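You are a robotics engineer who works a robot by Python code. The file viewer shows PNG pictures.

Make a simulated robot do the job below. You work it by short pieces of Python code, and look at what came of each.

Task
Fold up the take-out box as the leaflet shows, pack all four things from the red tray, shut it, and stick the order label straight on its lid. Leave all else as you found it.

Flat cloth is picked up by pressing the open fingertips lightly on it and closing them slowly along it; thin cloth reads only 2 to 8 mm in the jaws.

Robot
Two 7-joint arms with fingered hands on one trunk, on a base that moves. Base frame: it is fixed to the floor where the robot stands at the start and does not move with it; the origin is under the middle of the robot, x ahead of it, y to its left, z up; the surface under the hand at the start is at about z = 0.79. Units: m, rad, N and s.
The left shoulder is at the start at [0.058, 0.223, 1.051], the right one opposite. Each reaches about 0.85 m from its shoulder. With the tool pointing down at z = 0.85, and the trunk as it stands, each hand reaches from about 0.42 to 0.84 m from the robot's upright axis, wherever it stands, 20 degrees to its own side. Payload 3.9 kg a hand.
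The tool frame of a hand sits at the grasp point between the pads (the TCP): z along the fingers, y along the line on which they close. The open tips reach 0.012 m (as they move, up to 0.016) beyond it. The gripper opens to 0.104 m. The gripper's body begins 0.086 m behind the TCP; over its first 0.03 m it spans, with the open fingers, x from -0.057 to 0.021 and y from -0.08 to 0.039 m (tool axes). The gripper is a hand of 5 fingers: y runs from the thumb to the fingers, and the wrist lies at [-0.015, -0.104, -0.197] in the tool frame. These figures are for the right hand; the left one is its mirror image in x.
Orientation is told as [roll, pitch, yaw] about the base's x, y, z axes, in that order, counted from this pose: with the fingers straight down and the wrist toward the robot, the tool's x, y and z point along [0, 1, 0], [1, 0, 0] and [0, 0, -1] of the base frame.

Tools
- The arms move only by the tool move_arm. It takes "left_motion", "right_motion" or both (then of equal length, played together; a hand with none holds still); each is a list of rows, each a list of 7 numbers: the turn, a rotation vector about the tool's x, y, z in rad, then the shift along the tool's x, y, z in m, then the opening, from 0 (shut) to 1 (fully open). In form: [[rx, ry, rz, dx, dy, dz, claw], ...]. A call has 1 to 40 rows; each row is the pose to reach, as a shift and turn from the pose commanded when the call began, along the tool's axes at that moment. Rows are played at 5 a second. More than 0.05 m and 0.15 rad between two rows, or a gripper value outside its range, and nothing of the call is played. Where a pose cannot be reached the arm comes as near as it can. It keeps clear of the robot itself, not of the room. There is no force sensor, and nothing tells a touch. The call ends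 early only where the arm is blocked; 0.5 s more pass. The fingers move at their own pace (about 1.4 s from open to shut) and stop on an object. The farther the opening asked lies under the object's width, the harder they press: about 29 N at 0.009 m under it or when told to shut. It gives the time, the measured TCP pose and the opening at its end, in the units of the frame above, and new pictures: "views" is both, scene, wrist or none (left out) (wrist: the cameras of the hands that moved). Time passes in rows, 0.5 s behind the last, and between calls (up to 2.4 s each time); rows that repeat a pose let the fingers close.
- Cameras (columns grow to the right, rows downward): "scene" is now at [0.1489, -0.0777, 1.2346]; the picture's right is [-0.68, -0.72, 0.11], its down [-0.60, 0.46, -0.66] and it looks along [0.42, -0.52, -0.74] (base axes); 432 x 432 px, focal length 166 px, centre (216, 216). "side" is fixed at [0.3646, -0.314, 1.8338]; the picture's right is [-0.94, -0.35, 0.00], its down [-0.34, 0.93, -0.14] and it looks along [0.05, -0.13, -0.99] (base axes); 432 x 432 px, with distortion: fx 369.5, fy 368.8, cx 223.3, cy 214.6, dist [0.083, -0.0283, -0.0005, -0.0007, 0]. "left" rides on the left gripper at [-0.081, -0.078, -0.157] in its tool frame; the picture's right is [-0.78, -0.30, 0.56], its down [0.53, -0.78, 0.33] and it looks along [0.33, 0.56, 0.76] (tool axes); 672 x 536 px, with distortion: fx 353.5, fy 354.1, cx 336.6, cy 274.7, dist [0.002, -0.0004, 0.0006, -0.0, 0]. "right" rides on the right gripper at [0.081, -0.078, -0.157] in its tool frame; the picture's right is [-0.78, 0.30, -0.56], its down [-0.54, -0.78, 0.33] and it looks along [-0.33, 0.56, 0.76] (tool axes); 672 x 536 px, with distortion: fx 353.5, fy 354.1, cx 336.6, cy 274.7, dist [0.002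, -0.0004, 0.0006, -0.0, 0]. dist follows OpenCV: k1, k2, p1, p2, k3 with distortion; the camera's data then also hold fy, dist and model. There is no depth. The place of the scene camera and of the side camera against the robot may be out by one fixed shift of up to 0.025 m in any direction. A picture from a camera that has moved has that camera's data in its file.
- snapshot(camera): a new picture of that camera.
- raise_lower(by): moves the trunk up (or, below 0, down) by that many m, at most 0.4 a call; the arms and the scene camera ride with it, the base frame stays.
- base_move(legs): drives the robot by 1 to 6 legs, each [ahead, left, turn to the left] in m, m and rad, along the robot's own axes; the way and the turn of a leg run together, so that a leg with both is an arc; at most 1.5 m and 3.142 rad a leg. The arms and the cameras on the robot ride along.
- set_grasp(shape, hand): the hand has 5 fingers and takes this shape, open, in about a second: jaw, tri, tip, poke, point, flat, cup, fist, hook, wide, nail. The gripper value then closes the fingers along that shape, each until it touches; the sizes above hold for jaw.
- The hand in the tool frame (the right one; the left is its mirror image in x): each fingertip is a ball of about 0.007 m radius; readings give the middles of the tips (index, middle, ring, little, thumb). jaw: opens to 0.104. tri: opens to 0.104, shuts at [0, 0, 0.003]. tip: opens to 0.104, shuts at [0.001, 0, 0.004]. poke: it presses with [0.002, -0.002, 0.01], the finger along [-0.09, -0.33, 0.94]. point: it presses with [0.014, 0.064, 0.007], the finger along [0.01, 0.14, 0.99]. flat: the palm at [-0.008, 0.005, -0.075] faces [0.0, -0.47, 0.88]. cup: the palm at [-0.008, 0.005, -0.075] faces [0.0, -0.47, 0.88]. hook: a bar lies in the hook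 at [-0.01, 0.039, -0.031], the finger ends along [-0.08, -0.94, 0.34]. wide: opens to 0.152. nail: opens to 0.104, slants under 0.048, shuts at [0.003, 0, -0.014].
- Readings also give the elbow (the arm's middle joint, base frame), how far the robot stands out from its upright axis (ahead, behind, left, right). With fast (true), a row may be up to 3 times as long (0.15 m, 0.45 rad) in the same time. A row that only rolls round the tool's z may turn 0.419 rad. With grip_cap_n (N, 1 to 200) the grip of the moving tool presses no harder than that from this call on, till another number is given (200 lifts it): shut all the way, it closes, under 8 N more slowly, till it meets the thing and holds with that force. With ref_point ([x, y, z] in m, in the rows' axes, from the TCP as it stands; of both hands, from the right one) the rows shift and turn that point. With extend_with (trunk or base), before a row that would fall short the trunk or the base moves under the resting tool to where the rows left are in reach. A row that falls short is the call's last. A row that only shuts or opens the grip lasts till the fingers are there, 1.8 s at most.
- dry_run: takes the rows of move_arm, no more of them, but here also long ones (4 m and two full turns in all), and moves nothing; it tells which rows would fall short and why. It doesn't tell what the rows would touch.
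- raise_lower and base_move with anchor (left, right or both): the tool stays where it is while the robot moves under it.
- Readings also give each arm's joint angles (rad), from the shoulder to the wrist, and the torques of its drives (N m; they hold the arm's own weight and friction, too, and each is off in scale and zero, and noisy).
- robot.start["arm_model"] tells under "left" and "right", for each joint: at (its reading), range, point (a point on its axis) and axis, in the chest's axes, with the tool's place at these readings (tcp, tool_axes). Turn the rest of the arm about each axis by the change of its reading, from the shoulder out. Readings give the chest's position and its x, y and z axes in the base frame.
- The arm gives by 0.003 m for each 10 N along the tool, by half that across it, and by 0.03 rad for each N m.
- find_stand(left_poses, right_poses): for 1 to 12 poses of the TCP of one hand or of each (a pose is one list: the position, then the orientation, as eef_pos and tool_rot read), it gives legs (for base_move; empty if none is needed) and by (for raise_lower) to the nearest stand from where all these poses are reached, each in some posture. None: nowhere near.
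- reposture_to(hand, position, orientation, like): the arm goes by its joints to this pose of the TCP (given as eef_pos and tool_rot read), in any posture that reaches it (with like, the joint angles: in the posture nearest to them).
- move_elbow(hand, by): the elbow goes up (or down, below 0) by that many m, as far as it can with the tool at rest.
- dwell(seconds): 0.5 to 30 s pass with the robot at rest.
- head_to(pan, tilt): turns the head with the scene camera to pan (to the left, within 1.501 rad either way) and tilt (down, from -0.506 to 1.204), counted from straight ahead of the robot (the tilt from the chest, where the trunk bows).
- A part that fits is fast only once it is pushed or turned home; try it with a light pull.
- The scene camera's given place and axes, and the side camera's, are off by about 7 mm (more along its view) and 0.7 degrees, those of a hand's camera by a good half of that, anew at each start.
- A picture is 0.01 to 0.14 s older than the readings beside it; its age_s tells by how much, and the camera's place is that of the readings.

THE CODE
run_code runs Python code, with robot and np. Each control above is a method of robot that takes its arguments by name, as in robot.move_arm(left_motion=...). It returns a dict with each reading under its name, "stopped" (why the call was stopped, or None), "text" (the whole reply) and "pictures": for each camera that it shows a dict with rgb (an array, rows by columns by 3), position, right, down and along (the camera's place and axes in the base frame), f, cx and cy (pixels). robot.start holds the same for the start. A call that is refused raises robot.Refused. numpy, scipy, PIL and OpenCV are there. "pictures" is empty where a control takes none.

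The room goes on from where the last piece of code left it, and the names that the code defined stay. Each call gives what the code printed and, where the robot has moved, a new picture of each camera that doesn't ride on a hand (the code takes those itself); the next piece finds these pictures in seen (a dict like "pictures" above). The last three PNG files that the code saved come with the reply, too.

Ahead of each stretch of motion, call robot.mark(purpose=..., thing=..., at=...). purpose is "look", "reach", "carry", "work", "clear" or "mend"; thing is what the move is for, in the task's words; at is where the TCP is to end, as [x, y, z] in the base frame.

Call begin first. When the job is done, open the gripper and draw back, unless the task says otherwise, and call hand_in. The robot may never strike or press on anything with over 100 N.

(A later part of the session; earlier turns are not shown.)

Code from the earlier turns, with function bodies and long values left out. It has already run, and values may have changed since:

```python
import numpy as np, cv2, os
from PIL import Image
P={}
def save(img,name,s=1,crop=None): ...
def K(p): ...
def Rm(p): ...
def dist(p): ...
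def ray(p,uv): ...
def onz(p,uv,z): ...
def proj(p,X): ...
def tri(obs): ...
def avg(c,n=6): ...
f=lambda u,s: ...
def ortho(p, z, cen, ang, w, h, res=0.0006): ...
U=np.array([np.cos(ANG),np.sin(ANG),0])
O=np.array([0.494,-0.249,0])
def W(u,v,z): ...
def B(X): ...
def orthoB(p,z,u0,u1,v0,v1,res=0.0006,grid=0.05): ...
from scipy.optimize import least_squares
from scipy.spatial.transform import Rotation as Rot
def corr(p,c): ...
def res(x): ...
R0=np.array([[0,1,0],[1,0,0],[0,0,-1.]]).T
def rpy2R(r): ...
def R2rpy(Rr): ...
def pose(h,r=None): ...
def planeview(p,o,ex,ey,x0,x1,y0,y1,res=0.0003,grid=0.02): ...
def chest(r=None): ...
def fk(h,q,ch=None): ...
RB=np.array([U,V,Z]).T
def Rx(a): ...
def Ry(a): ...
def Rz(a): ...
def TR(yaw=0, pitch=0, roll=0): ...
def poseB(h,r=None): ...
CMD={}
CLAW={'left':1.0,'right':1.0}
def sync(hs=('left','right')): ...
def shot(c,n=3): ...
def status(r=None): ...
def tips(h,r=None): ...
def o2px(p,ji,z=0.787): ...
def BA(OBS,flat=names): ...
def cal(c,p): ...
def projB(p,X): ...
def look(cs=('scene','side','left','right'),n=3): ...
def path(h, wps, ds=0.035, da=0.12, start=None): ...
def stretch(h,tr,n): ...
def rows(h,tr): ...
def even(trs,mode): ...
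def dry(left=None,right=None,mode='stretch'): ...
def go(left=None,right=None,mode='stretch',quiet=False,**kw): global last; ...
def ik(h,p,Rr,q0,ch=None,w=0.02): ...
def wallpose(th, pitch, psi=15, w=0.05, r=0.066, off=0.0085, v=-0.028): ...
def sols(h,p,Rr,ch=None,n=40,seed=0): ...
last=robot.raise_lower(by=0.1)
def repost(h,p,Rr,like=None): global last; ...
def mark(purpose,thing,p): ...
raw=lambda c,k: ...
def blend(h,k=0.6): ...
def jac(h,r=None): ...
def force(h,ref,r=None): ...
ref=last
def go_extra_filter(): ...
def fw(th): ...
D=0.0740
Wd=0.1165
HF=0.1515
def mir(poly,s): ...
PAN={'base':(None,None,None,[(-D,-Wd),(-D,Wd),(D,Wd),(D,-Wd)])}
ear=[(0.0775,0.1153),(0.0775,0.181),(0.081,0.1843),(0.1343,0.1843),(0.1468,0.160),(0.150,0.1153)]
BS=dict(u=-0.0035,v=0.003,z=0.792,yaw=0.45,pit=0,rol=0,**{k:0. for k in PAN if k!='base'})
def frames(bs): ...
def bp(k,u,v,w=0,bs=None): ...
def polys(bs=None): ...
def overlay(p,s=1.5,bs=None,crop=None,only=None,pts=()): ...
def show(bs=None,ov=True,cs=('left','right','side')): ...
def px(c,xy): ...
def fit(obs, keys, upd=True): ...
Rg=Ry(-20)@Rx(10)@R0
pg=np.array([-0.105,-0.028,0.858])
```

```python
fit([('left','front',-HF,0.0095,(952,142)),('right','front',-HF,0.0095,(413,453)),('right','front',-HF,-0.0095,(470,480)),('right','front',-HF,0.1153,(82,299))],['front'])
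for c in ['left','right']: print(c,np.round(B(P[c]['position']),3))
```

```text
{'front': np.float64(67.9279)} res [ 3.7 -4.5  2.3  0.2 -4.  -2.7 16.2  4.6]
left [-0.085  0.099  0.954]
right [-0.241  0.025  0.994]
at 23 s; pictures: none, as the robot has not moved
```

```python
TH=0.0025
def wallpose(th,pitch,psi=15,w=0.05,r=0.066,v=-0.03,off=0.0075):
    bs=dict(BS,front=th); tip=bp('front',-D-r,v,-TH-off,bs)
    Rr=Rz(BS['yaw'])@Ry(-pitch)@Rx(psi)@R0
    return tip-Rr@np.array([0,-(w/2+0.008),0.003]),Rr
wp=[]
for th in [66,76,86,96,106,114,121,126,129]:
    w=0.035; p,Rr=wallpose(th,np.interp(th,[66,129],[12,-10]),psi=15,w=w); wp.append((p,Rr,w/0.104,3 if th==66 else 1))
wp.append((None,None,None,2))
trR=path('right',wp)
r=dry(None,trR)
mark('work','front wall of the take-out box',trR[-1][0])
go(None,trR)
look(); print(force('left',ref)); show(dict(BS,front=129)); Pa=dict(P); La=last
```

```text
13 rows: every row is in reach
right fingertips at the last pose, as now bent (base frame): [[0.524, -0.281, 0.836], [0.518, -0.296, 0.831], [0.513, -0.311, 0.83], [0.508, -0.331, 0.843], [0.42, -0.254, 0.854]]
t 26.6 stopped None
left pos [0.026  0.0502 0.8065] err [1.  0.2 5. ] rot err [-0.1 -0.4  0.1] w 0.011 elbow [-0.26  0.34  1.  ] 
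    q [1.04, 0.372, -1.068, 1.204, 1.346, -0.942, -0.567] tau [12.45, -0.11, 2.44, 3.34, 0.06, -0.64, -0.06]
right pos [-0.0153 -0.0281  0.8472] err [-1.6  0.5  0. ] rot err [0.1 0.3 0.2] w 0.0343 elbow [-0.3  -0.26  0.92] 
    q [0.752, 0.215, -0.597, 1.606, 0.492, -1.543, 0.73] tau [15.61, -0.19, 3.53, 3.04, -0.8, 1.66, 0.05]
[-3.3 -0.4 -7.3]
at 27 s; pictures: scene, side, a.png, b.png, c.png
```

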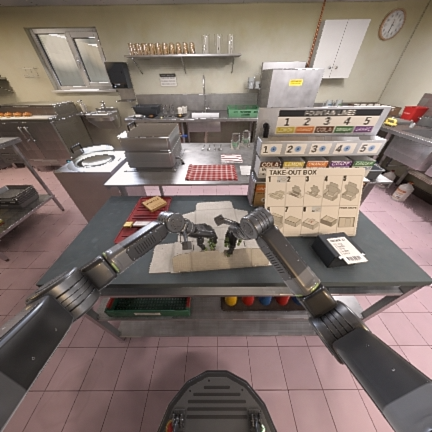

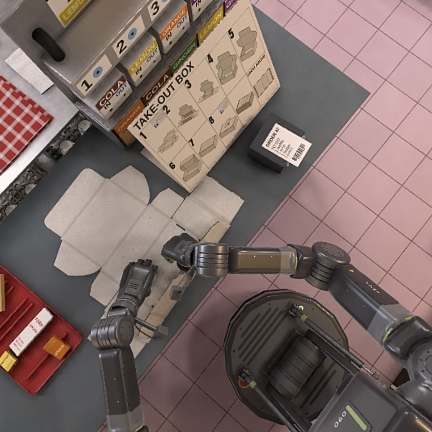

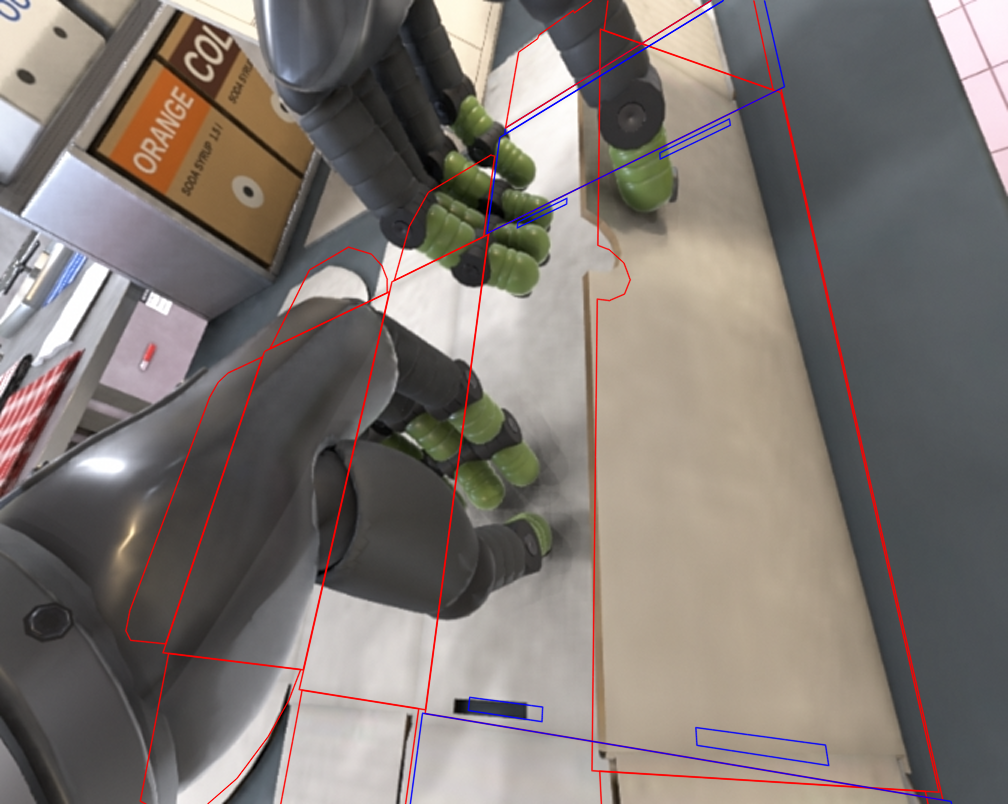

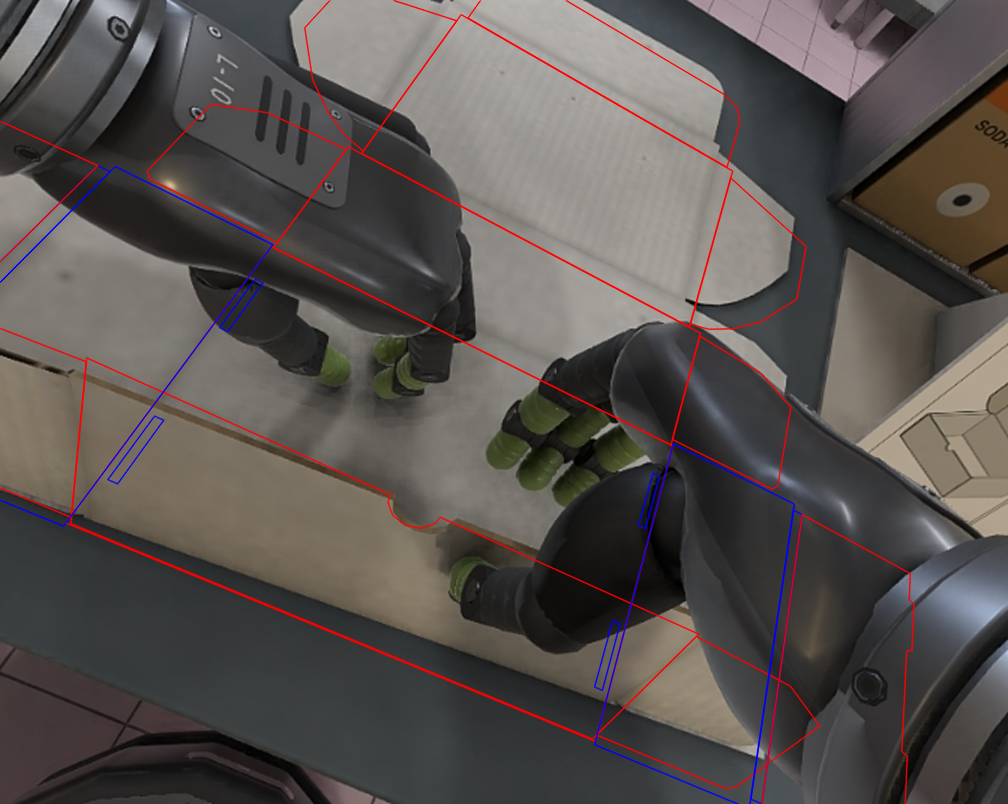

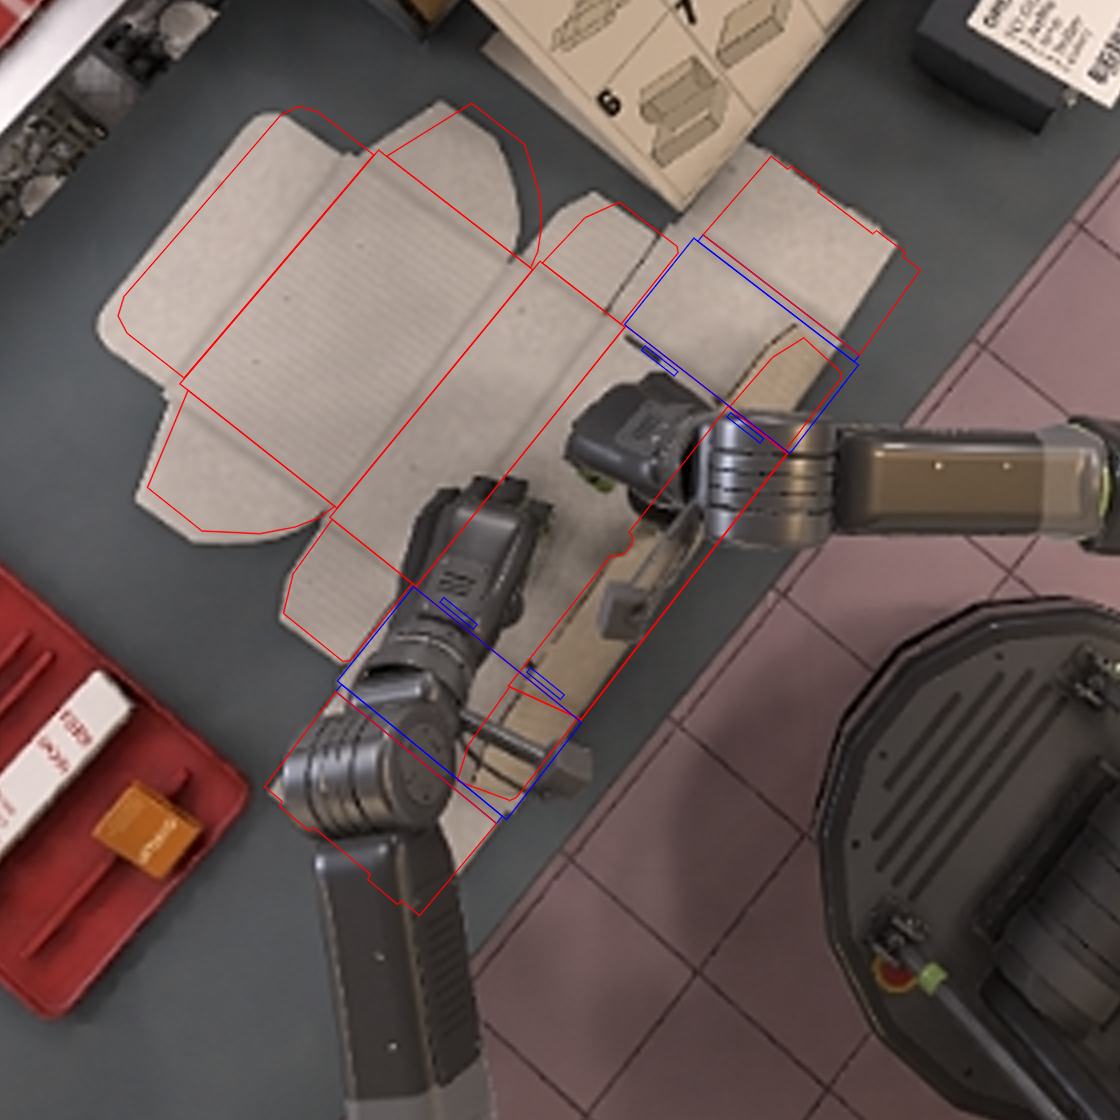

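```python
fit([('left','base',0.039,0.1115,(491,709)),('left','front',-HF,0.0095,(583,274)),('right','front',-HF,0.0095,(393,497)),('right','front',-HF,0.1153,(76,371)),('right','lid',0.2955,-0.1074,(718,145)),('right','flR',0.265,-0.1755,(794,217)),('side','flR',0.265,-0.1755,(438,101)),('side','flL',0.265,0.1755,(136,495)),('side','beR',0.1343,-0.1843,(594,192)),('side','inR',-0.0684,-0.2785,(897,243))],['u','v','yaw','front'])
wp=[]
for th in [115,100,88,78]:
    w=0.035; p,Rr=wallpose(th,np.interp(th,[78,129],[2,-10]),psi=np.interp(th,[78,129],[6,15]),w=w); wp.append((p,Rr,w/0.104,1))
trR=path('right',wp)
mark('reach','front wall of the take-out box',trR[-1][0])
go(None,trR)
look(); print(force('left',ref)); show(dict(BS,front=88))
```

```text
{'u': np.float64(0.0101), 'v': np.float64(0.0019), 'yaw': np.float64(5.0117), 'front': np.float64(119.594)} res [ 0.9  0.4  1.5 -0.3  4.1 -1.3 -2.2 -1.9  0.6  0.8 -0.1  0.5  0.1 -0.1
 -0.6  1.5 -0.5 -0.1 -0.4  0.1]
t 28.7 stopped None
left pos [0.0268 0.049  0.8076] err [ 1.8 -1.   6.1] rot err [-0.  -0.2  0.1] w 0.0107 elbow [-0.26  0.34  1.  ] 
    q [1.04, 0.372, -1.068, 1.206, 1.346, -0.942, -0.565] tau [12.37, 0.44, 2.52, 3.01, -0.21, -0.43, -0.16]
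right pos [-0.0578 -0.0342  0.8582] err [0.8 0.4 0.2] rot err [ 0.3  0.1 -0.2] w 0.0346 elbow [-0.33 -0.29  0.91] 
    q [0.654, 0.309, -0.728, 1.927, 0.279, -1.564, 0.785] tau [12.96, -0.24, 3.45, 3.2, -0.48, 0.86, 0.05]
[-1.7 -0.4 -8.2]
at 29 s; pictures: scene, side, a.png, b.png, c.png
```

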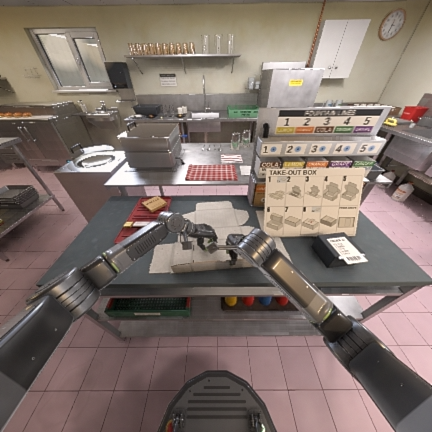

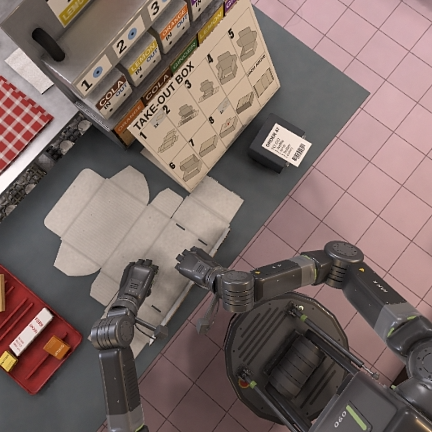

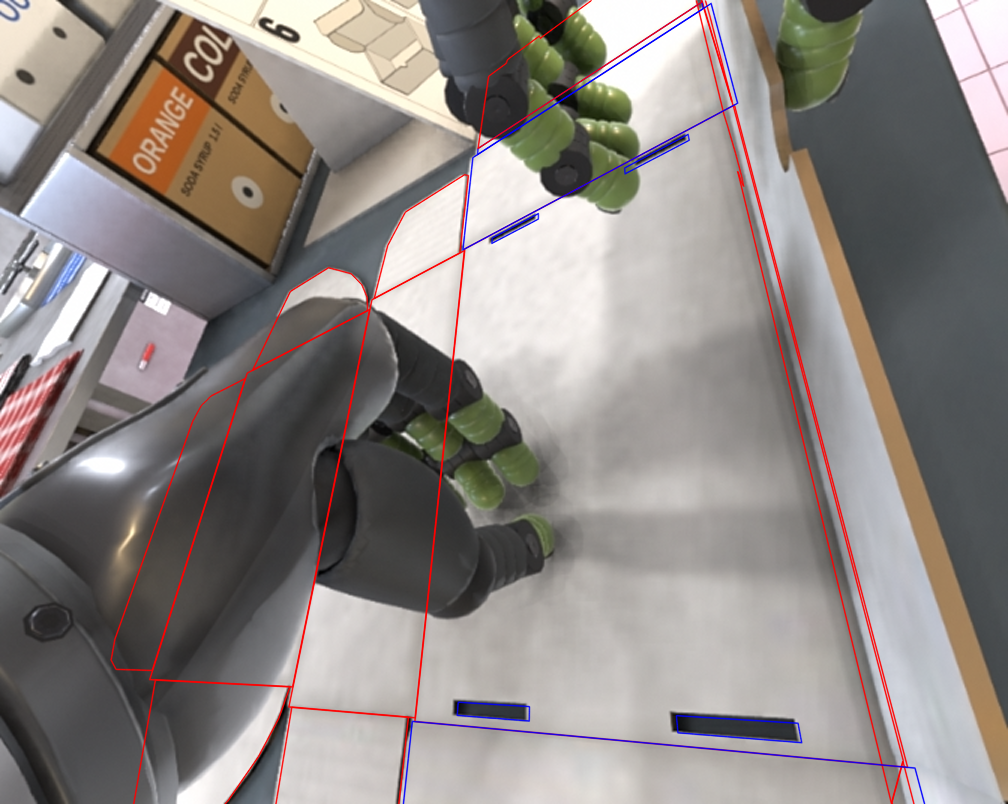

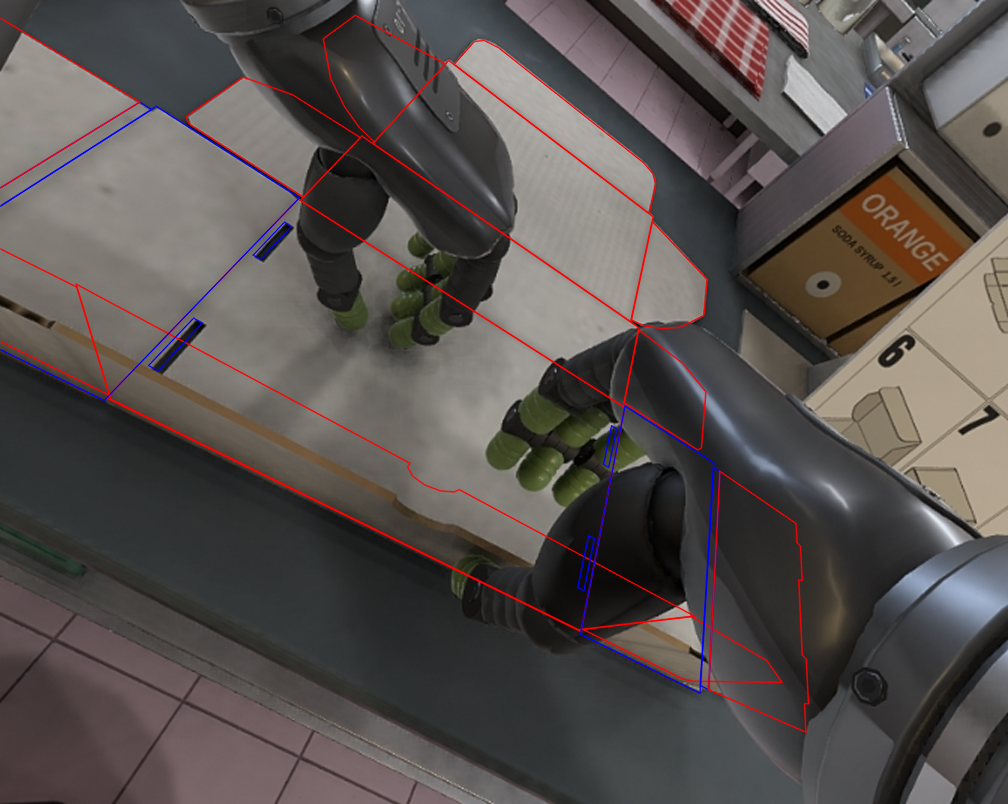

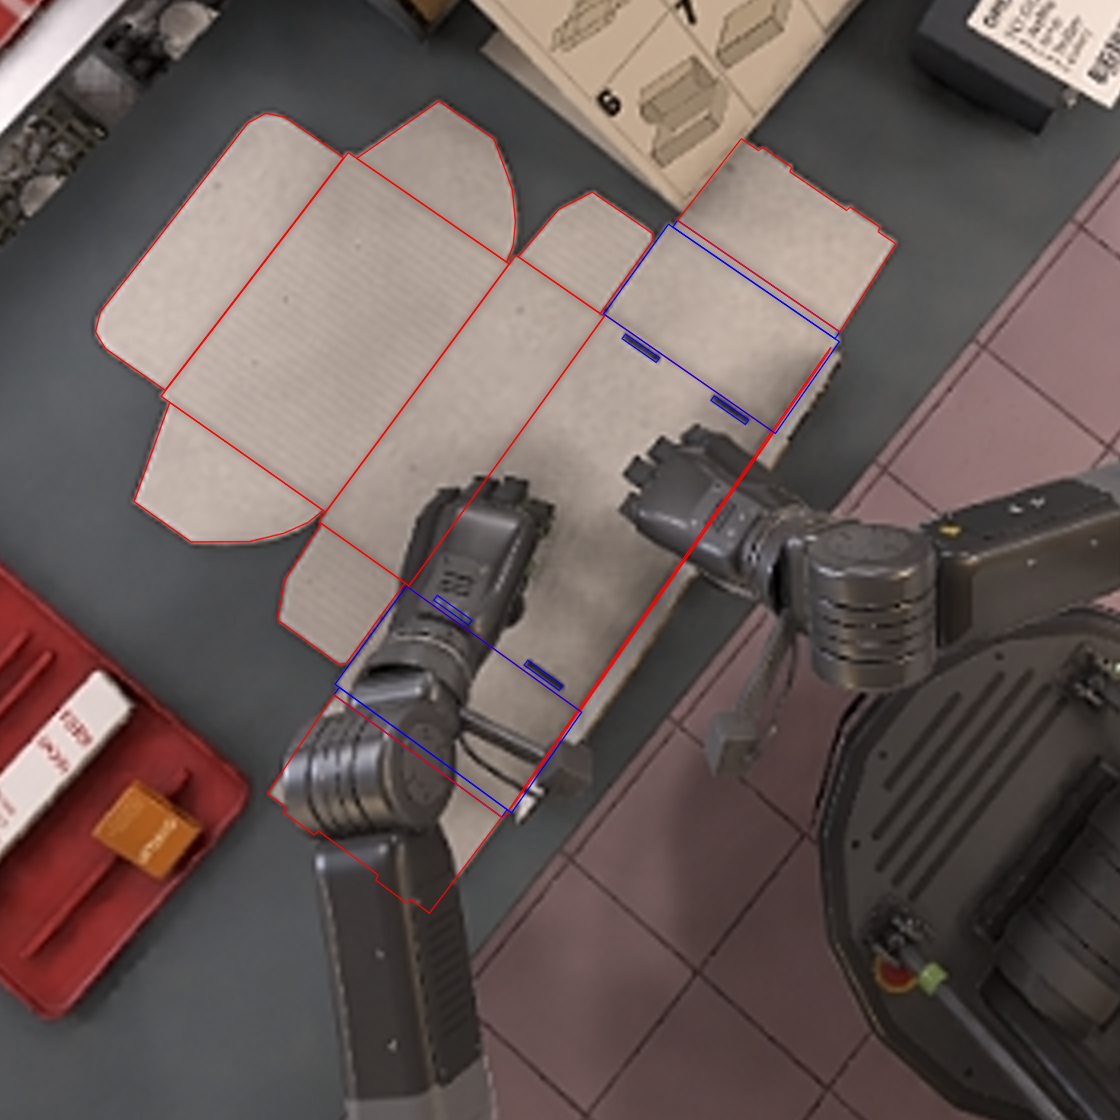

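```python
fit([('left','front',-HF,0.0095,(792,154)),('right','front',-HF,0.0095,(396,492)),('right','front',-HF,0.1153,(58,322))],['front'])
p,Rr=pose('right')
Image.fromarray(planeview(P['left'],p+0.013*Rr[:,0],Rr[:,1],Rr[:,2],-0.1,0.1,-0.12,0.03,res=0.0002,grid=0.01)).save('a.png')
p,Rr=pose('left')
Image.fromarray(planeview(P['right'],p-0.013*Rr[:,0],Rr[:,1],Rr[:,2],-0.14,0.1,-0.2,0.03,res=0.00025,grid=0.02)).save('b.png')
# offline: palm-up poses for the left hand
def frame(z,y):
    z=np.array(z,float);z/=np.linalg.norm(z);y=np.array(y,float);y-=z*(y@z);y/=np.linalg.norm(y);return np.array([np.cross(y,z),y,z]).T
cp,cR=chest()
for fwd in (0,0.06):
  for yaw in (70,80):
    Rp=frame([np.cos(np.radians(yaw)),-np.sin(np.radians(yaw)),-0.1],[0,0,-1])
    pt=np.array([0.15,0.135,0.85])
    print(fwd,yaw,np.round(pt+Rp@[0.015,-0.104,-0.197],3))
    for m,q,el in sols('left',pt,Rp,(cp+fwd*U,cR),n=14):
        if m>0.05 and el[1]>0.15: print('  ',round(m,2),np.round(q,2),np.round(el,2))
```

```text
{'front': np.float64(80.4547)} res [ 0.3 -3.1  0.  -1.4 -7.  -8.5]
0 70 [0.072 0.304 0.973]
   0.33 [ 1.14  0.12 -0.12  0.36  0.99 -1.29  1.68] [-0.22  0.28  1.03]
   0.33 [ 1.14  0.13 -0.16  0.37 -2.12  1.28 -1.46] [-0.22  0.28  1.03]
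   0.33 [ 1.14  0.13 -0.17  0.37 -2.11  1.28 -1.46] [-0.23  0.28  1.03]
   0.33 [ 1.14  0.13 -0.17  0.37 -2.11  1.28 -1.46] [-0.23  0.28  1.03]
   0.33 [ 1.2   0.23 -0.85  0.37 -1.45  1.16 -1.43] [-0.22  0.3   1.04]
   0.33 [ 1.27  0.27 -1.3   0.37 -1.    1.08 -1.46] [-0.22  0.31  1.05]
   0.33 [ 1.27  0.27 -1.31  0.37 -0.99  1.08 -1.46] [-0.22  0.31  1.06]
   0.33 [ 1.39 -0.06  1.99  0.37 -1.03 -1.28  1.33] [-0.21  0.24  1.08]
0 80 [0.103 0.315 0.973]
0.06 70 [0.072 0.304 0.973]
   0.57 [ 0.8   0.19 -0.13  1.01  0.99 -1.44  1.95] [-0.23  0.3   0.94]
   0.32 [ 0.84 -0.08  0.4   1.01  0.48 -1.64  1.73] [-0.22  0.22  0.94]
   0.68 [ 0.83  0.31 -0.37  1.01 -1.93  1.32 -1.13] [-0.23  0.34  0.95]
   0.73 [ 0.85  0.35 -0.46  1.01 -1.85  1.27 -1.12] [-0.23  0.35  0.96]
   0.74 [ 0.85  0.35 -0.47  1.01 -1.85  1.27 -1.12] [-0.23  0.35  0.96]
   0.94 [ 1.04  0.53 -1.02  1.02 -1.39  1.   -1.1 ] [-0.21  0.4   1.01]
   0.98 [ 1.19  0.58 -1.37  1.02 -1.09  0.86 -1.16] [-0.2   0.41  1.05]
   0.98 [ 1.21  0.59 -1.41  1.02 -1.06  0.85 -1.17] [-0.2   0.41  1.05]
   0.31 [ 1.59  0.5  -2.26  1.02 -0.08  0.65 -1.62] [-0.17  0.39  1.14]
   0.16 [ 1.64 -0.23  2.41  1.02 -1.28 -1.28  0.92] [-0.14  0.18  1.15]
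0.06 80 [0.103 0.315 0.973]
   0.46 [ 0.94  0.14 -0.04  0.76  0.94 -1.55  1.69] [-0.2   0.29  0.97]
   0.56 [ 0.96  0.25 -0.33  0.76 -1.93  1.45 -1.39] [-0.2   0.32  0.98]
   0.57 [ 0.96  0.26 -0.37  0.76 -1.89  1.43 -1.39] [-0.2   0.32  0.98]
   0.57 [ 0.96  0.26 -0.37  0.76 -1.89  1.43 -1.39] [-0.2   0.32  0.98]
   0.72 [ 1.1   0.42 -0.96  0.76 -1.35  1.21 -1.38] [-0.19  0.36  1.02]
   0.72 [ 1.22  0.47 -1.33  0.76 -1.02  1.09 -1.43] [-0.19  0.38  1.05]
   0.72 [ 1.22  0.48 -1.35  0.76 -1.    1.09 -1.44] [-0.18  0.38  1.05]
   0.23 [ 1.52 -0.17  2.21  0.76 -1.23 -1.44  0.98] [-0.14  0.2   1.11]
   0.21 [ 1.56  0.39 -2.35  0.76  0.05  0.93 -1.8 ] [-0.16  0.35  1.13]
at 29 s; pictures: a.png, b.png
```

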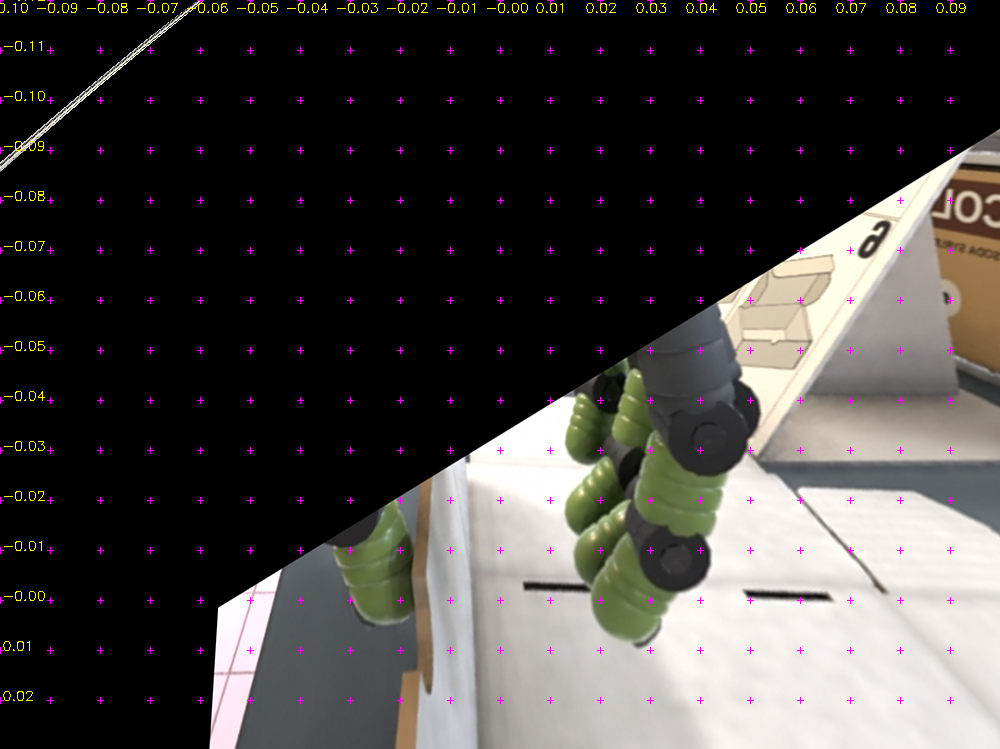

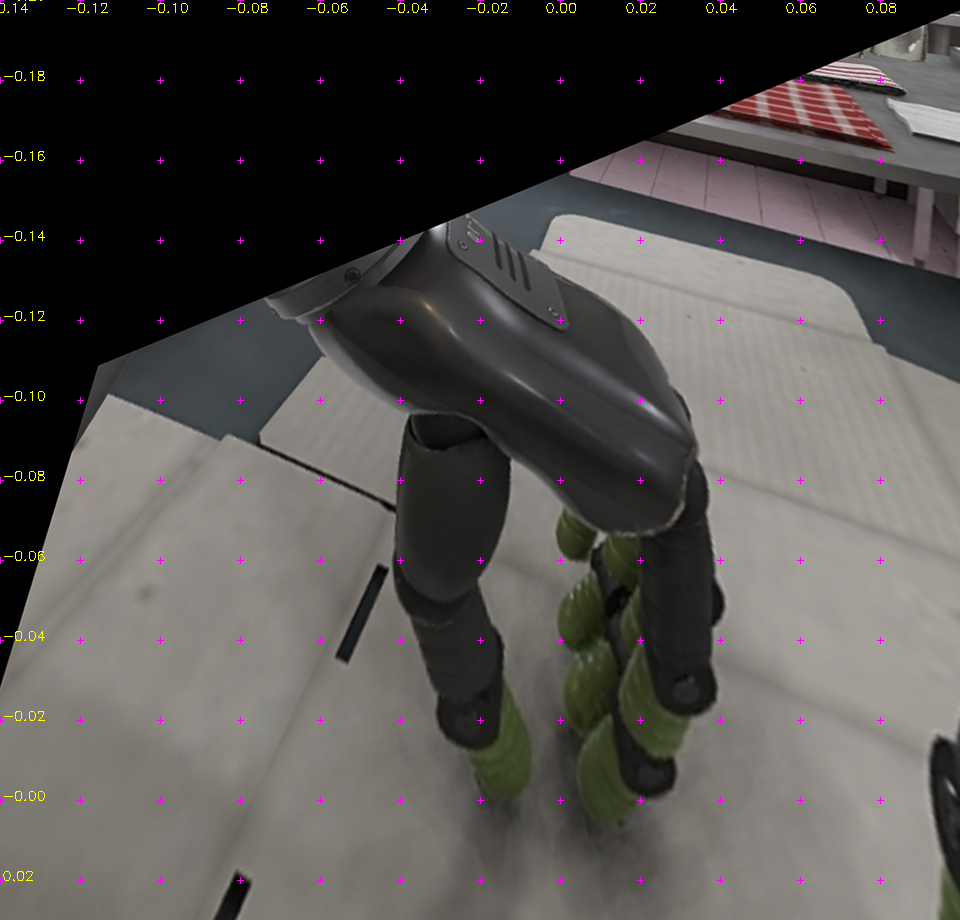

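```python
def handsph(h,claw):
    w=0.104*claw; I=lambda a: np.interp(w,[0,0.01,0.035,0.104],a); S_=[];N=[]
    def cap(n,a,b,ra,rb,k=4):
        for t in np.linspace(0,1,k): S_.append([*(np.array(a)*(1-t)+np.array(b)*t),ra*(1-t)+rb*t]);N.append(n)
    ty=w/2+0.007
    for n,x,mz,dz,dy in (('ind',0.006,-0.074,0,0),('mid',-0.011,-0.079,0.0005,0),('ring',-0.028,-0.076,-0.003,0),('lit',-0.043,-0.072,-0.017,0.002)):
        mcp=(x,0.027,mz); pip=(x,I([0.03,0.032,0.040,0.058])+(0.003 if n=='mid' else 0),I([-0.028,-0.028,-0.031,-0.037])+dz*0.6); dip=(x,I([0.018,0.022,0.034,0.061])+dy,I([-0.005,-0.006,-0.008,-0.011])+dz); tip=(x,ty+dy,0.0035+dz)
        cap(n+'1',mcp,pip,0.010,0.0085,5);cap(n+'2',pip,dip,0.0085,0.0075,3);cap(n+'T',dip,tip,0.0075,0.007,3)
        cap('palm',(x,0.021,-0.083),(x*0.7-0.005,-0.04,-0.118),0.016,0.021,6)
    tm=(0.004,I([-0.031,-0.032,-0.035,-0.042]),-0.055); ti=(0.001,I([-0.019,-0.023,-0.030,-0.052]),-0.018)
    cap('th1',(0.006,-0.027,-0.09),tm,0.015,0.013);cap('th2',tm,ti,0.011,0.009,5);cap('thT',ti,(0,-ty-0.001,0.003),0.0085,0.007)
    cap('wrist',(-0.015,-0.060,-0.138),(-0.015,-0.104,-0.197),0.034,0.052)
    cap('cam',(0.02,-0.078,-0.16),(0.07,-0.078,-0.16),0.008,0.008);cap('cam',(0.083,-0.082,-0.162),(0.083,-0.082,-0.162),0.022,0.022,1)
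    S_=np.array(S_)
    if h=='left': S_[:,0]*=-1
    return S_,np.array(N)
def wsph(h,t):
    S_,N=handsph(h,t[2]); return t[0]+S_[:,:3]@t[1].T,S_[:,3],N
def dpoly(X,k,F):
    Rp,tp=F[k]; Y=(X-tp)@Rp; pg=np.array(PAN[k][3]); a=pg; b=np.roll(pg,-1,0); e=b-a
    t=np.clip(((Y[:,None,:2]-a)*e).sum(-1)/(e*e).sum(-1),0,1); d2=np.linalg.norm(Y[:,None,:2]-a-t[...,None]*e,axis=-1).min(1)
    cr=((a[:,1]>Y[:,None,1])!=(b[:,1]>Y[:,None,1]))&(Y[:,None,0]<a[:,0]+(Y[:,None,1]-a[:,1])*e[:,0]/np.where(e[:,1]==0,1e-9,e[:,1]))
    d2[cr.sum(1)%2==1]=0
    return np.hypot(d2,np.maximum(np.abs(Y[:,2]+TH/2)-TH/2,0))
def dbox(X,lo,hi): 
    d=np.maximum(np.array(lo)-X,X-np.array(hi)); return np.linalg.norm(np.maximum(d,0),axis=1)+np.minimum(d.max(1),0)
ZTAB=0.7895; UE=-0.120
OBST={'table':([UE,-0.78,0.74],[0.5,0.75,ZTAB]),'tray':([0.062,0.278,0.79],[0.48,0.52,0.83]),'printer':([-0.085,-0.53,0.79],[0.07,-0.40,0.868]),'rack':([0.33,-0.7,0.79],[0.6,-0.18,1.35])}
def clear(h,t,bs=None,thr=0.012,other=None):
    X,r,N=wsph(h,t); F=frames(bs or BS); out={}
    ds={k:dpoly(X,k,F) for k in PAN}; ds.update({k:dbox(X,*b) for k,b in OBST.items()})
    Y=X-[0.105,0,0.79]; al=Y[:,0]*0.505+Y[:,2]*0.863; nn=-Y[:,0]*0.863+Y[:,2]*0.505
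    ds['leaflet']=dbox(np.c_[al,X[:,1],nn],[0,-0.64,-0.1],[0.31,-0.2,0])
    if other is not None:
        X2,r2,N2=wsph('left' if h=='right' else 'right',other); ds['other']=(np.linalg.norm(X[:,None]-X2,axis=-1)-r2).min(1)
    for k,d in ds.items():
        d=d-r
        for g in sorted(set(N[d<thr])): out.setdefault(k,{})[g]=int(round(d[N==g].min()*1000))
    return '; '.join(k+':'+','.join('%s %d'%(g,x) for g,x in sorted(v.items(),key=lambda a:a[1])[:4]) for k,v in out.items())
def cur(h): return (*CMD[h],CLAW[h])
print(clear('right',cur('right'),other=cur('left')));print(clear('left',cur('left')))
def tilted(bs,a):   # base tipped rear-up by a about the table edge
    b=dict(bs); piv=np.array([UE,bs['v'],ZTAB]); c=piv+Ry(-a)@(np.array([bs['u'],bs['v'],bs['z']])-piv)
    b.update(u=c[0],z=c[2],pit=-a); return b
def flappose(bs,yaw=80,gam=-12,claw=0.6,u=0.205,v=0.112,gap=0.0):
    Rp,tp=frames(bs)['lid']; y_,g=np.radians(yaw),np.radians(gam)
    Rl=frame([np.cos(y_)*np.cos(g),-np.sin(y_)*np.cos(g),-np.sin(g)],[0,0,-1])
    tip=np.array([0.011,0.052*claw+0.007,0.004])   # middle fingertip
    return (tp+Rp@(np.array([u,v,-TH-0.007-gap])-Rl@tip),Rp@Rl,claw)
B1=dict(BS,u=-0.078,v=0.025,yaw=0)
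q=np.array(last['left_joint angles'])
for nm,bs,kw in [('tilt',dict(tilted(B1,28),back=-8,lid=-5),dict(gap=0.012)),('low',dict(B1,back=24),{})]+[(th,dict(B1,back=th-b,lid=b),dict(yaw=y,gam=g,claw=c)) for th,b,y,g,c in [(50,10,80,-14,.6),(80,14,88,-18,.5),(110,15,100,-22,.4),(143,15,115,-25,.35)]]:
    t=flappose(bs,**kw); q,e1,e2=ik('left',t[0],t[1],q if nm!='tilt' else np.array([1.1,.4,-.9,.8,1.8,-1.2,1.8]))
    print(nm,np.round(t[0],3),np.round(q,2),round(e1,4),'el',np.round(B(fk('left',q)[2][3]),2),'wr',np.round(B(fk('left',q)[2][5]),2),'\n    ',clear('left',t,bs))
```

```text
front:thT 3,th2 6
base:thT -2,indT 0,midT 0,ringT 3; table:thT 1,midT 2,indT 3,ringT 6
tilt [0.11  0.151 0.903] [ 1.05  0.37 -0.69  0.57  1.98 -1.24  1.27] 0.0 el [-0.25  0.35  1.01] wr [0.04 0.36 0.95] 
     flL:midT 12
low [0.112 0.151 0.874] [ 1.06  0.29 -0.64  0.35  2.02 -1.24  0.94] 0.0 el [-0.24  0.32  1.01] wr [0.04 0.36 0.91] 
     lid:midT 1,ringT 2,indT 4; beL:palm 11; flL:indT 0,midT 0,ringT 1,litT 6; table:lit1 6,lit2 6,litT 11,palm 11
50 [0.075 0.152 0.906] [ 0.81  0.39 -0.47  0.8   2.08 -1.11  0.64] 0.0 el [-0.3   0.36  0.95] wr [-0.    0.36  0.9 ] 
     lid:midT 1,ringT 2,indT 4; flL:indT 0,midT 0,ringT 1,litT 6
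80 [0.018 0.151 0.929] [ 0.7   0.43 -0.36  1.01  2.1  -1.19  0.18] 0.0 el [-0.33  0.37  0.93] wr [-0.02  0.37  0.91] 
     lid:midT 1,indT 2,ringT 4; flL:indT 0,midT 0,ringT 1,litT 7
110 [-0.048  0.149  0.926] [ 0.51  0.52 -0.28  1.37  2.01 -1.15 -0.18] 0.0 el [-0.38  0.4   0.91] wr [-0.08  0.37  0.94] 
     lid:indT 0,midT 1,ringT 7; flL:indT 0,midT 0,ringT 1,litT 8
143 [-0.114  0.145  0.885] [ 0.13  0.52 -0.11  1.79  1.84 -0.94 -0.66] 0.0 el [-0.48  0.4   0.88] wr [-0.19  0.35  0.92] 
     lid:indT 0,midT 1,ringT 10; flL:midT 0,indT 1,ringT 1,th1 3
at 29 s; pictures: none, as the robot has not moved
```

```python
def pinchfront(bs,claw,r=0.056,v=-0.03,psi=5):
    Rp,tp=frames(bs)['front']
    return (tp+Rp@np.array([-D-r,v,-TH/2]),Rp@Ry(-90)@Rx(psi)@R0,claw)
def check(h,tr,bs=None,oth=None,thr=0.012,step=1,q=None):
    q=np.array(last[h+'_joint angles']) if q is None else q
    for i,t in enumerate(tr):
        q,e1,e2=ik(h,t[0],t[1],q)
        b=bs[i] if isinstance(bs,list) else bs
        o=oth[min(i,len(oth)-1)] if isinstance(oth,list) else oth
        s=clear(h,t,b,thr,o)
        if (s or e1>0.002) and (i%step==0 or i==len(tr)-1): print(' ',i,np.round(t[0],3),'IK %.3f'%e1 if e1>0.002 else '',s)
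    print('  q end',np.round(q,2))
B1=dict(BS,u=-0.085,v=0.025,yaw=0)
BT=dict(tilted(B1,33),back=-8,lid=-5)
tin=flappose(BT,yaw=78,gap=0.015,v=0.108)
twait=(tin[0]+[-0.015,0.10,0.005],tin[1],0.6)
t=pinchfront(BS,0.3); trR=path('right',[(*t,3),(None,None,0.0,1)])
check('right',trR)
trL=path('left',[(CMD['left'][0]+[0,0.02,0.06],None,0.2),((0.04,0.2,0.93),TR(-70,35,-40),0.4),twait])
check('left',trL,oth=t)
dry(trL)
```

```text
0 [-0.063 -0.035  0.854]  front:thT 7,th2 9
  1 [-0.067 -0.035  0.85 ]  front:thT 11
  3 [-0.071 -0.035  0.847]  front:indT -1,midT -1,ringT -1,thT 0
  q end [ 0.55  0.36 -0.78  2.02  0.11 -1.45  0.83]
  q end [ 0.98  0.62 -0.76  0.75  2.2  -1.25  1.19]
28 rows: every row is in reach
left fingertips at the last pose, as now bent (base frame): [[0.66, -0.052, 0.914], [0.643, -0.049, 0.909], [0.63, -0.044, 0.902], [0.618, -0.032, 0.891], [0.648, -0.042, 0.935]]
at 29 s; pictures: scene, side
```

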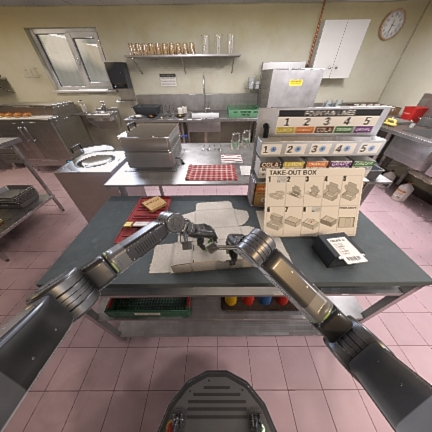

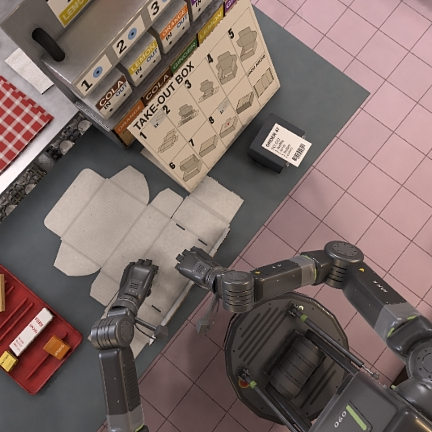

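```python
mark('reach','front wall of the take-out box',trR[-1][0])
go(None,trR,grip_cap_n=20)
print(last['right_fingertips'])
t1=pinchfront(B1,0.0)
trR=path('right',[(None,None,0.0,4),(*t1,10)])
mark('carry','take-out box',t1[0])
go(trL,trR,mode='pad')
BS.update(B1)
look(); show(cs=('left','right','side'))
```

```text
t 31.8 stopped None
left pos [0.0263 0.049  0.8074] err [ 1.3 -1.   5.9] rot err [-0.1 -0.1 -0.1] w 0.011 elbow [-0.26  0.34  1.  ] 
    q [1.04, 0.372, -1.068, 1.204, 1.346, -0.944, -0.565] tau [12.75, 0.33, 2.81, 2.82, -0.34, -0.09, -0.2]
right pos [-0.0727 -0.0359  0.8475] err [-1.7 -0.6  0.9] rot err [0.  0.  0.2] w 0.0 elbow [-0.36 -0.3   0.89] 
    q [0.559, 0.356, -0.78, 2.023, 0.12, -1.464, 0.829] tau [11.59, -0.49, 3.2, 3.4, -0.64, 1.35, 0.09]
[[0.0072, 0.0027, 0.0041], [-0.0098, 0.0037, 0.0018], [-0.0272, 0.0036, -0.0004], [-0.0437, 0.0018, -0.0119], [0.0003, -0.0092, 0.0018]]
t 38.6 stopped None
left pos [0.0795 0.2454 0.9229] err [ 0.2 -1.5  1.6] rot err [-0.   0.1 -0.1] w 0.0607 elbow [-0.29  0.42  1.01] 
    q [0.991, 0.627, -0.78, 0.754, 2.215, -1.243, 1.192] tau [16.08, 4.53, 4.26, 4.64, 0.73, -0.06, -0.12]
right pos [-0.1682 -0.0046  0.8465] err [ 0.8  0.4 -0.1] rot err [ 0.2 -0.4  0.3] w 0.0 elbow [-0.4  -0.28  0.87] 
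    q [0.41, 0.286, -0.946, 2.262, -0.173, -1.703, 0.976] tau [7.52, 0.01, 2.47, 2.75, -0.55, 0.36, -0.04]
at 39 s; pictures: scene, side, a.png, b.png, c.png
```

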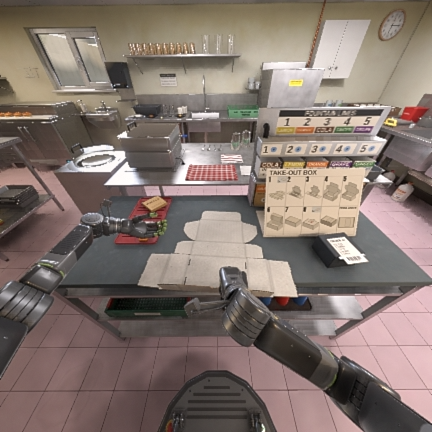

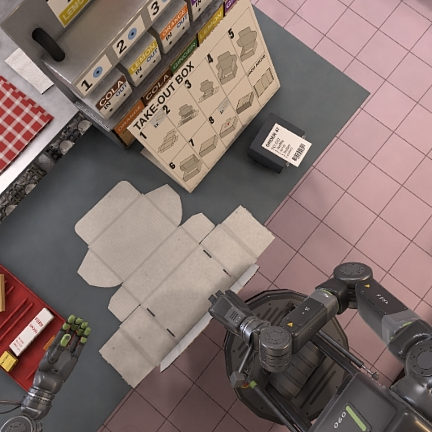

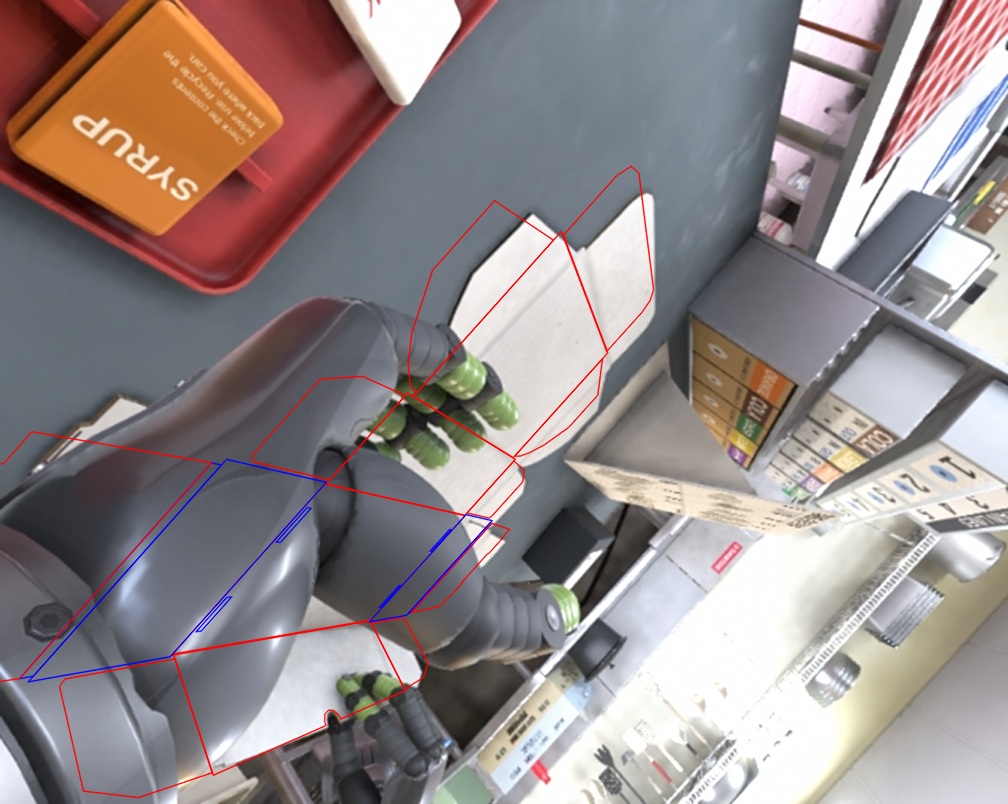

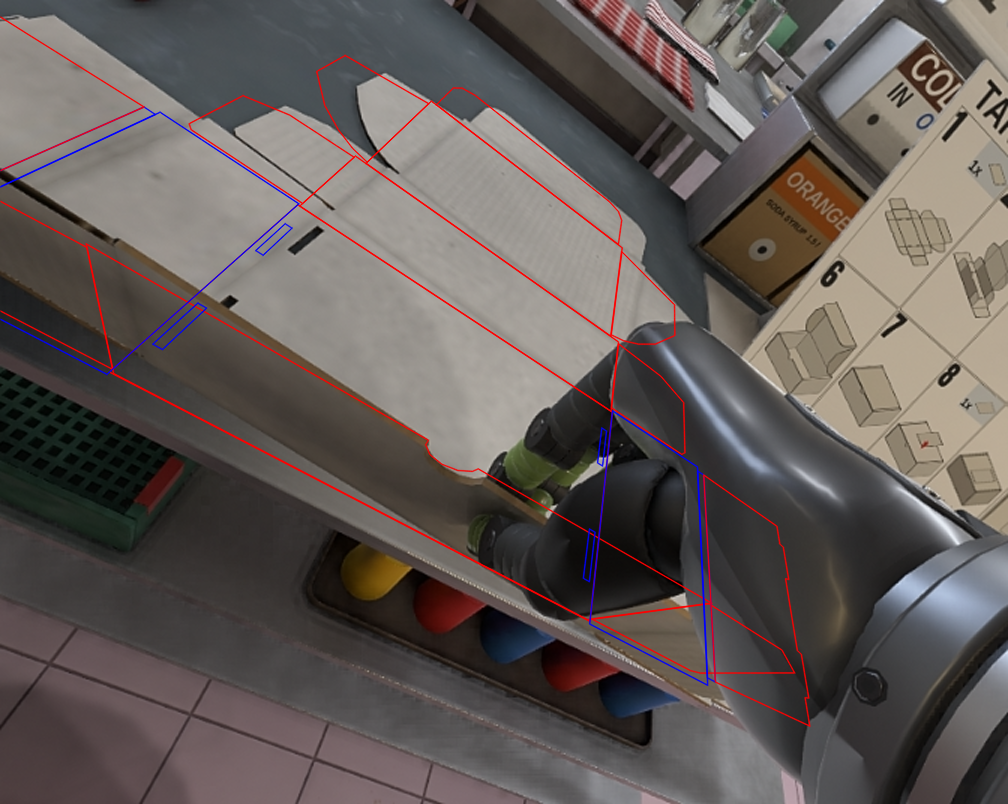

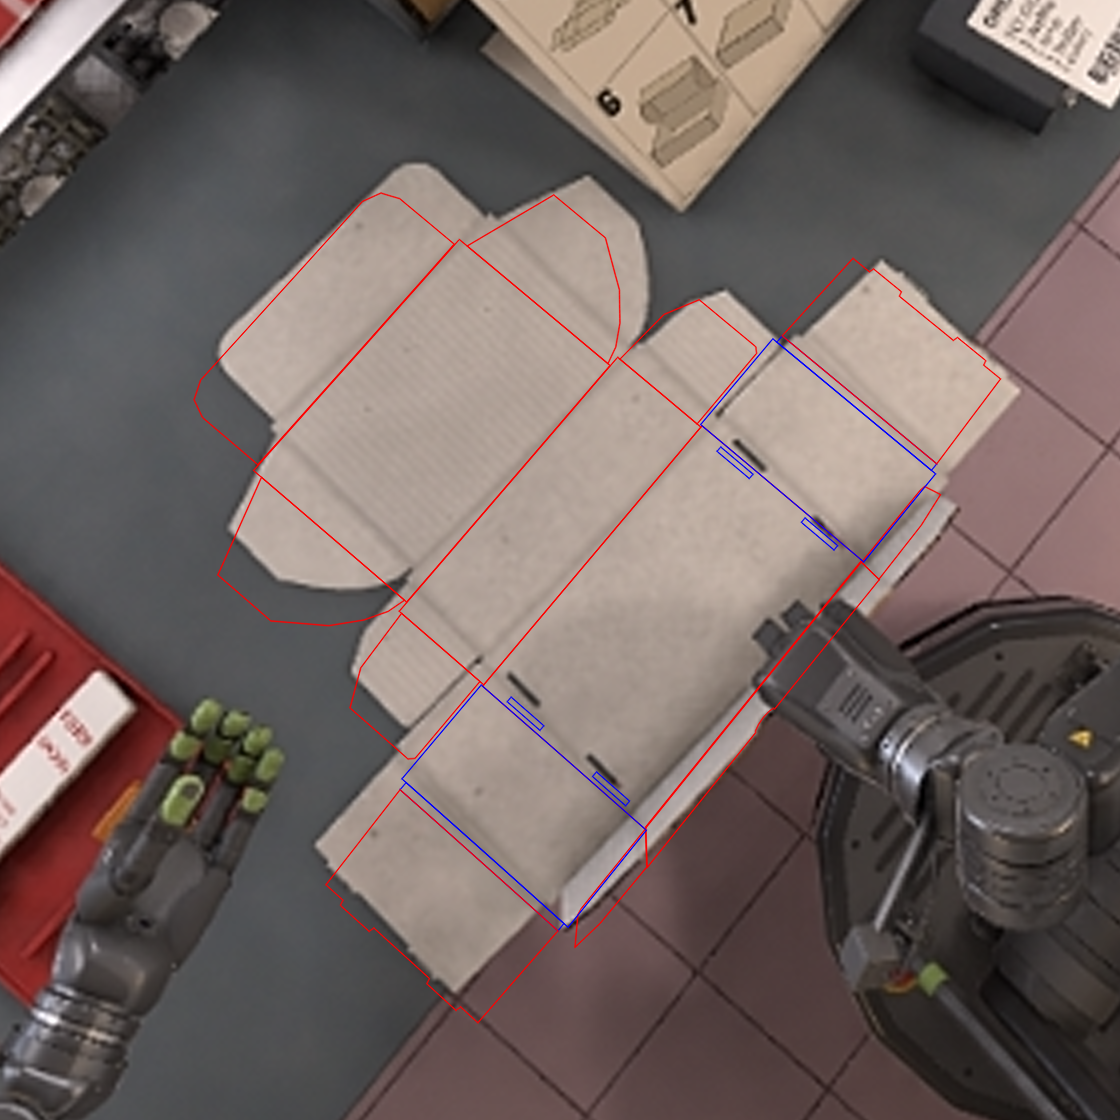

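```python
fit([('right','base',0.039,0.1115,(306,240)),('right','front',-HF,0.1153,(120,238)),('right','flL',0.265,0.1755,(385,73)),('side','flR',0.265,-0.1755,(590,176)),('side','flL',0.265,0.1755,(229,526)),('side','beR',0.1343,-0.1843,(727,290)),('side','inR',-0.0684,-0.2785,(1019,390)),('side','inL',0.0684,0.2785,(316,846)),('left','flL',0.265,0.1755,(531,213))],['u','v','yaw','front'])
def rel(h,k,bs=None):
    Rp,tp=frames(bs or BS)[k]; return (Rp.T@(CMD[h][0]-tp),Rp.T@CMD[h][1])
def att(g,k,bs,claw=0.0):
    Rp,tp=frames(bs)[k]; return (tp+Rp@g[0],Rp@g[1],claw)
G=rel('right','front')
B1=dict(BS,u=-0.085,v=0.025,yaw=0)
trR=path('right',[(*att(G,'front',B1),3)]+[(*att(G,'front',tilted(B1,a)),1) for a in (3,7,12,17,22,27,31,33)])
r=dry(None,trR)
mark('work','take-out box',trR[-1][0])
go(None,trR)
BS.update(tilted(B1,33),back=-8,lid=-5)
look(); show()
```

```text
{'u': np.float64(-0.0811), 'v': np.float64(0.0157), 'yaw': np.float64(-4.2006), 'front': np.float64(77.3072)} res [ 0.4  1.1 -0.3 -0.4 -0.   1.1 -0.3 -0.6  0.2  0.2 -0.2 -0.4  0.5 -0.2
 -0.3 -1.  -1.1 -1.2]
11 rows: every row is in reach
right fingertips at the last pose, as now bent (base frame): [[0.317, -0.182, 0.809], [0.312, -0.198, 0.81], [0.305, -0.213, 0.811], [0.294, -0.226, 0.818], [0.305, -0.185, 0.802]]
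t 41.2 stopped None
left pos [0.0803 0.2453 0.9226] err [ 1.  -1.6  1.3] rot err [-0.1 -0.1 -0.2] w 0.0607 elbow [-0.29  0.42  1.01] 
    q [0.99, 0.628, -0.778, 0.756, 2.215, -1.243, 1.192] tau [16.58, 4.51, 4.43, 4.47, 0.8, -0.11, -0.17]
right pos [-0.1958 -0.0022  0.8097] err [-1.8 -0.1  0.2] rot err [-0.1 -0.1 -0. ] w 0.0 elbow [-0.48 -0.34  0.86] 
    q [0.173, 0.473, -1.264, 2.136, -1.068, -1.241, 1.379] tau [4.12, -0.22, 1.46, 3.45, -0.68, 0.6, 0.04]
at 41 s; pictures: scene, side, a.png, b.png, c.png
```

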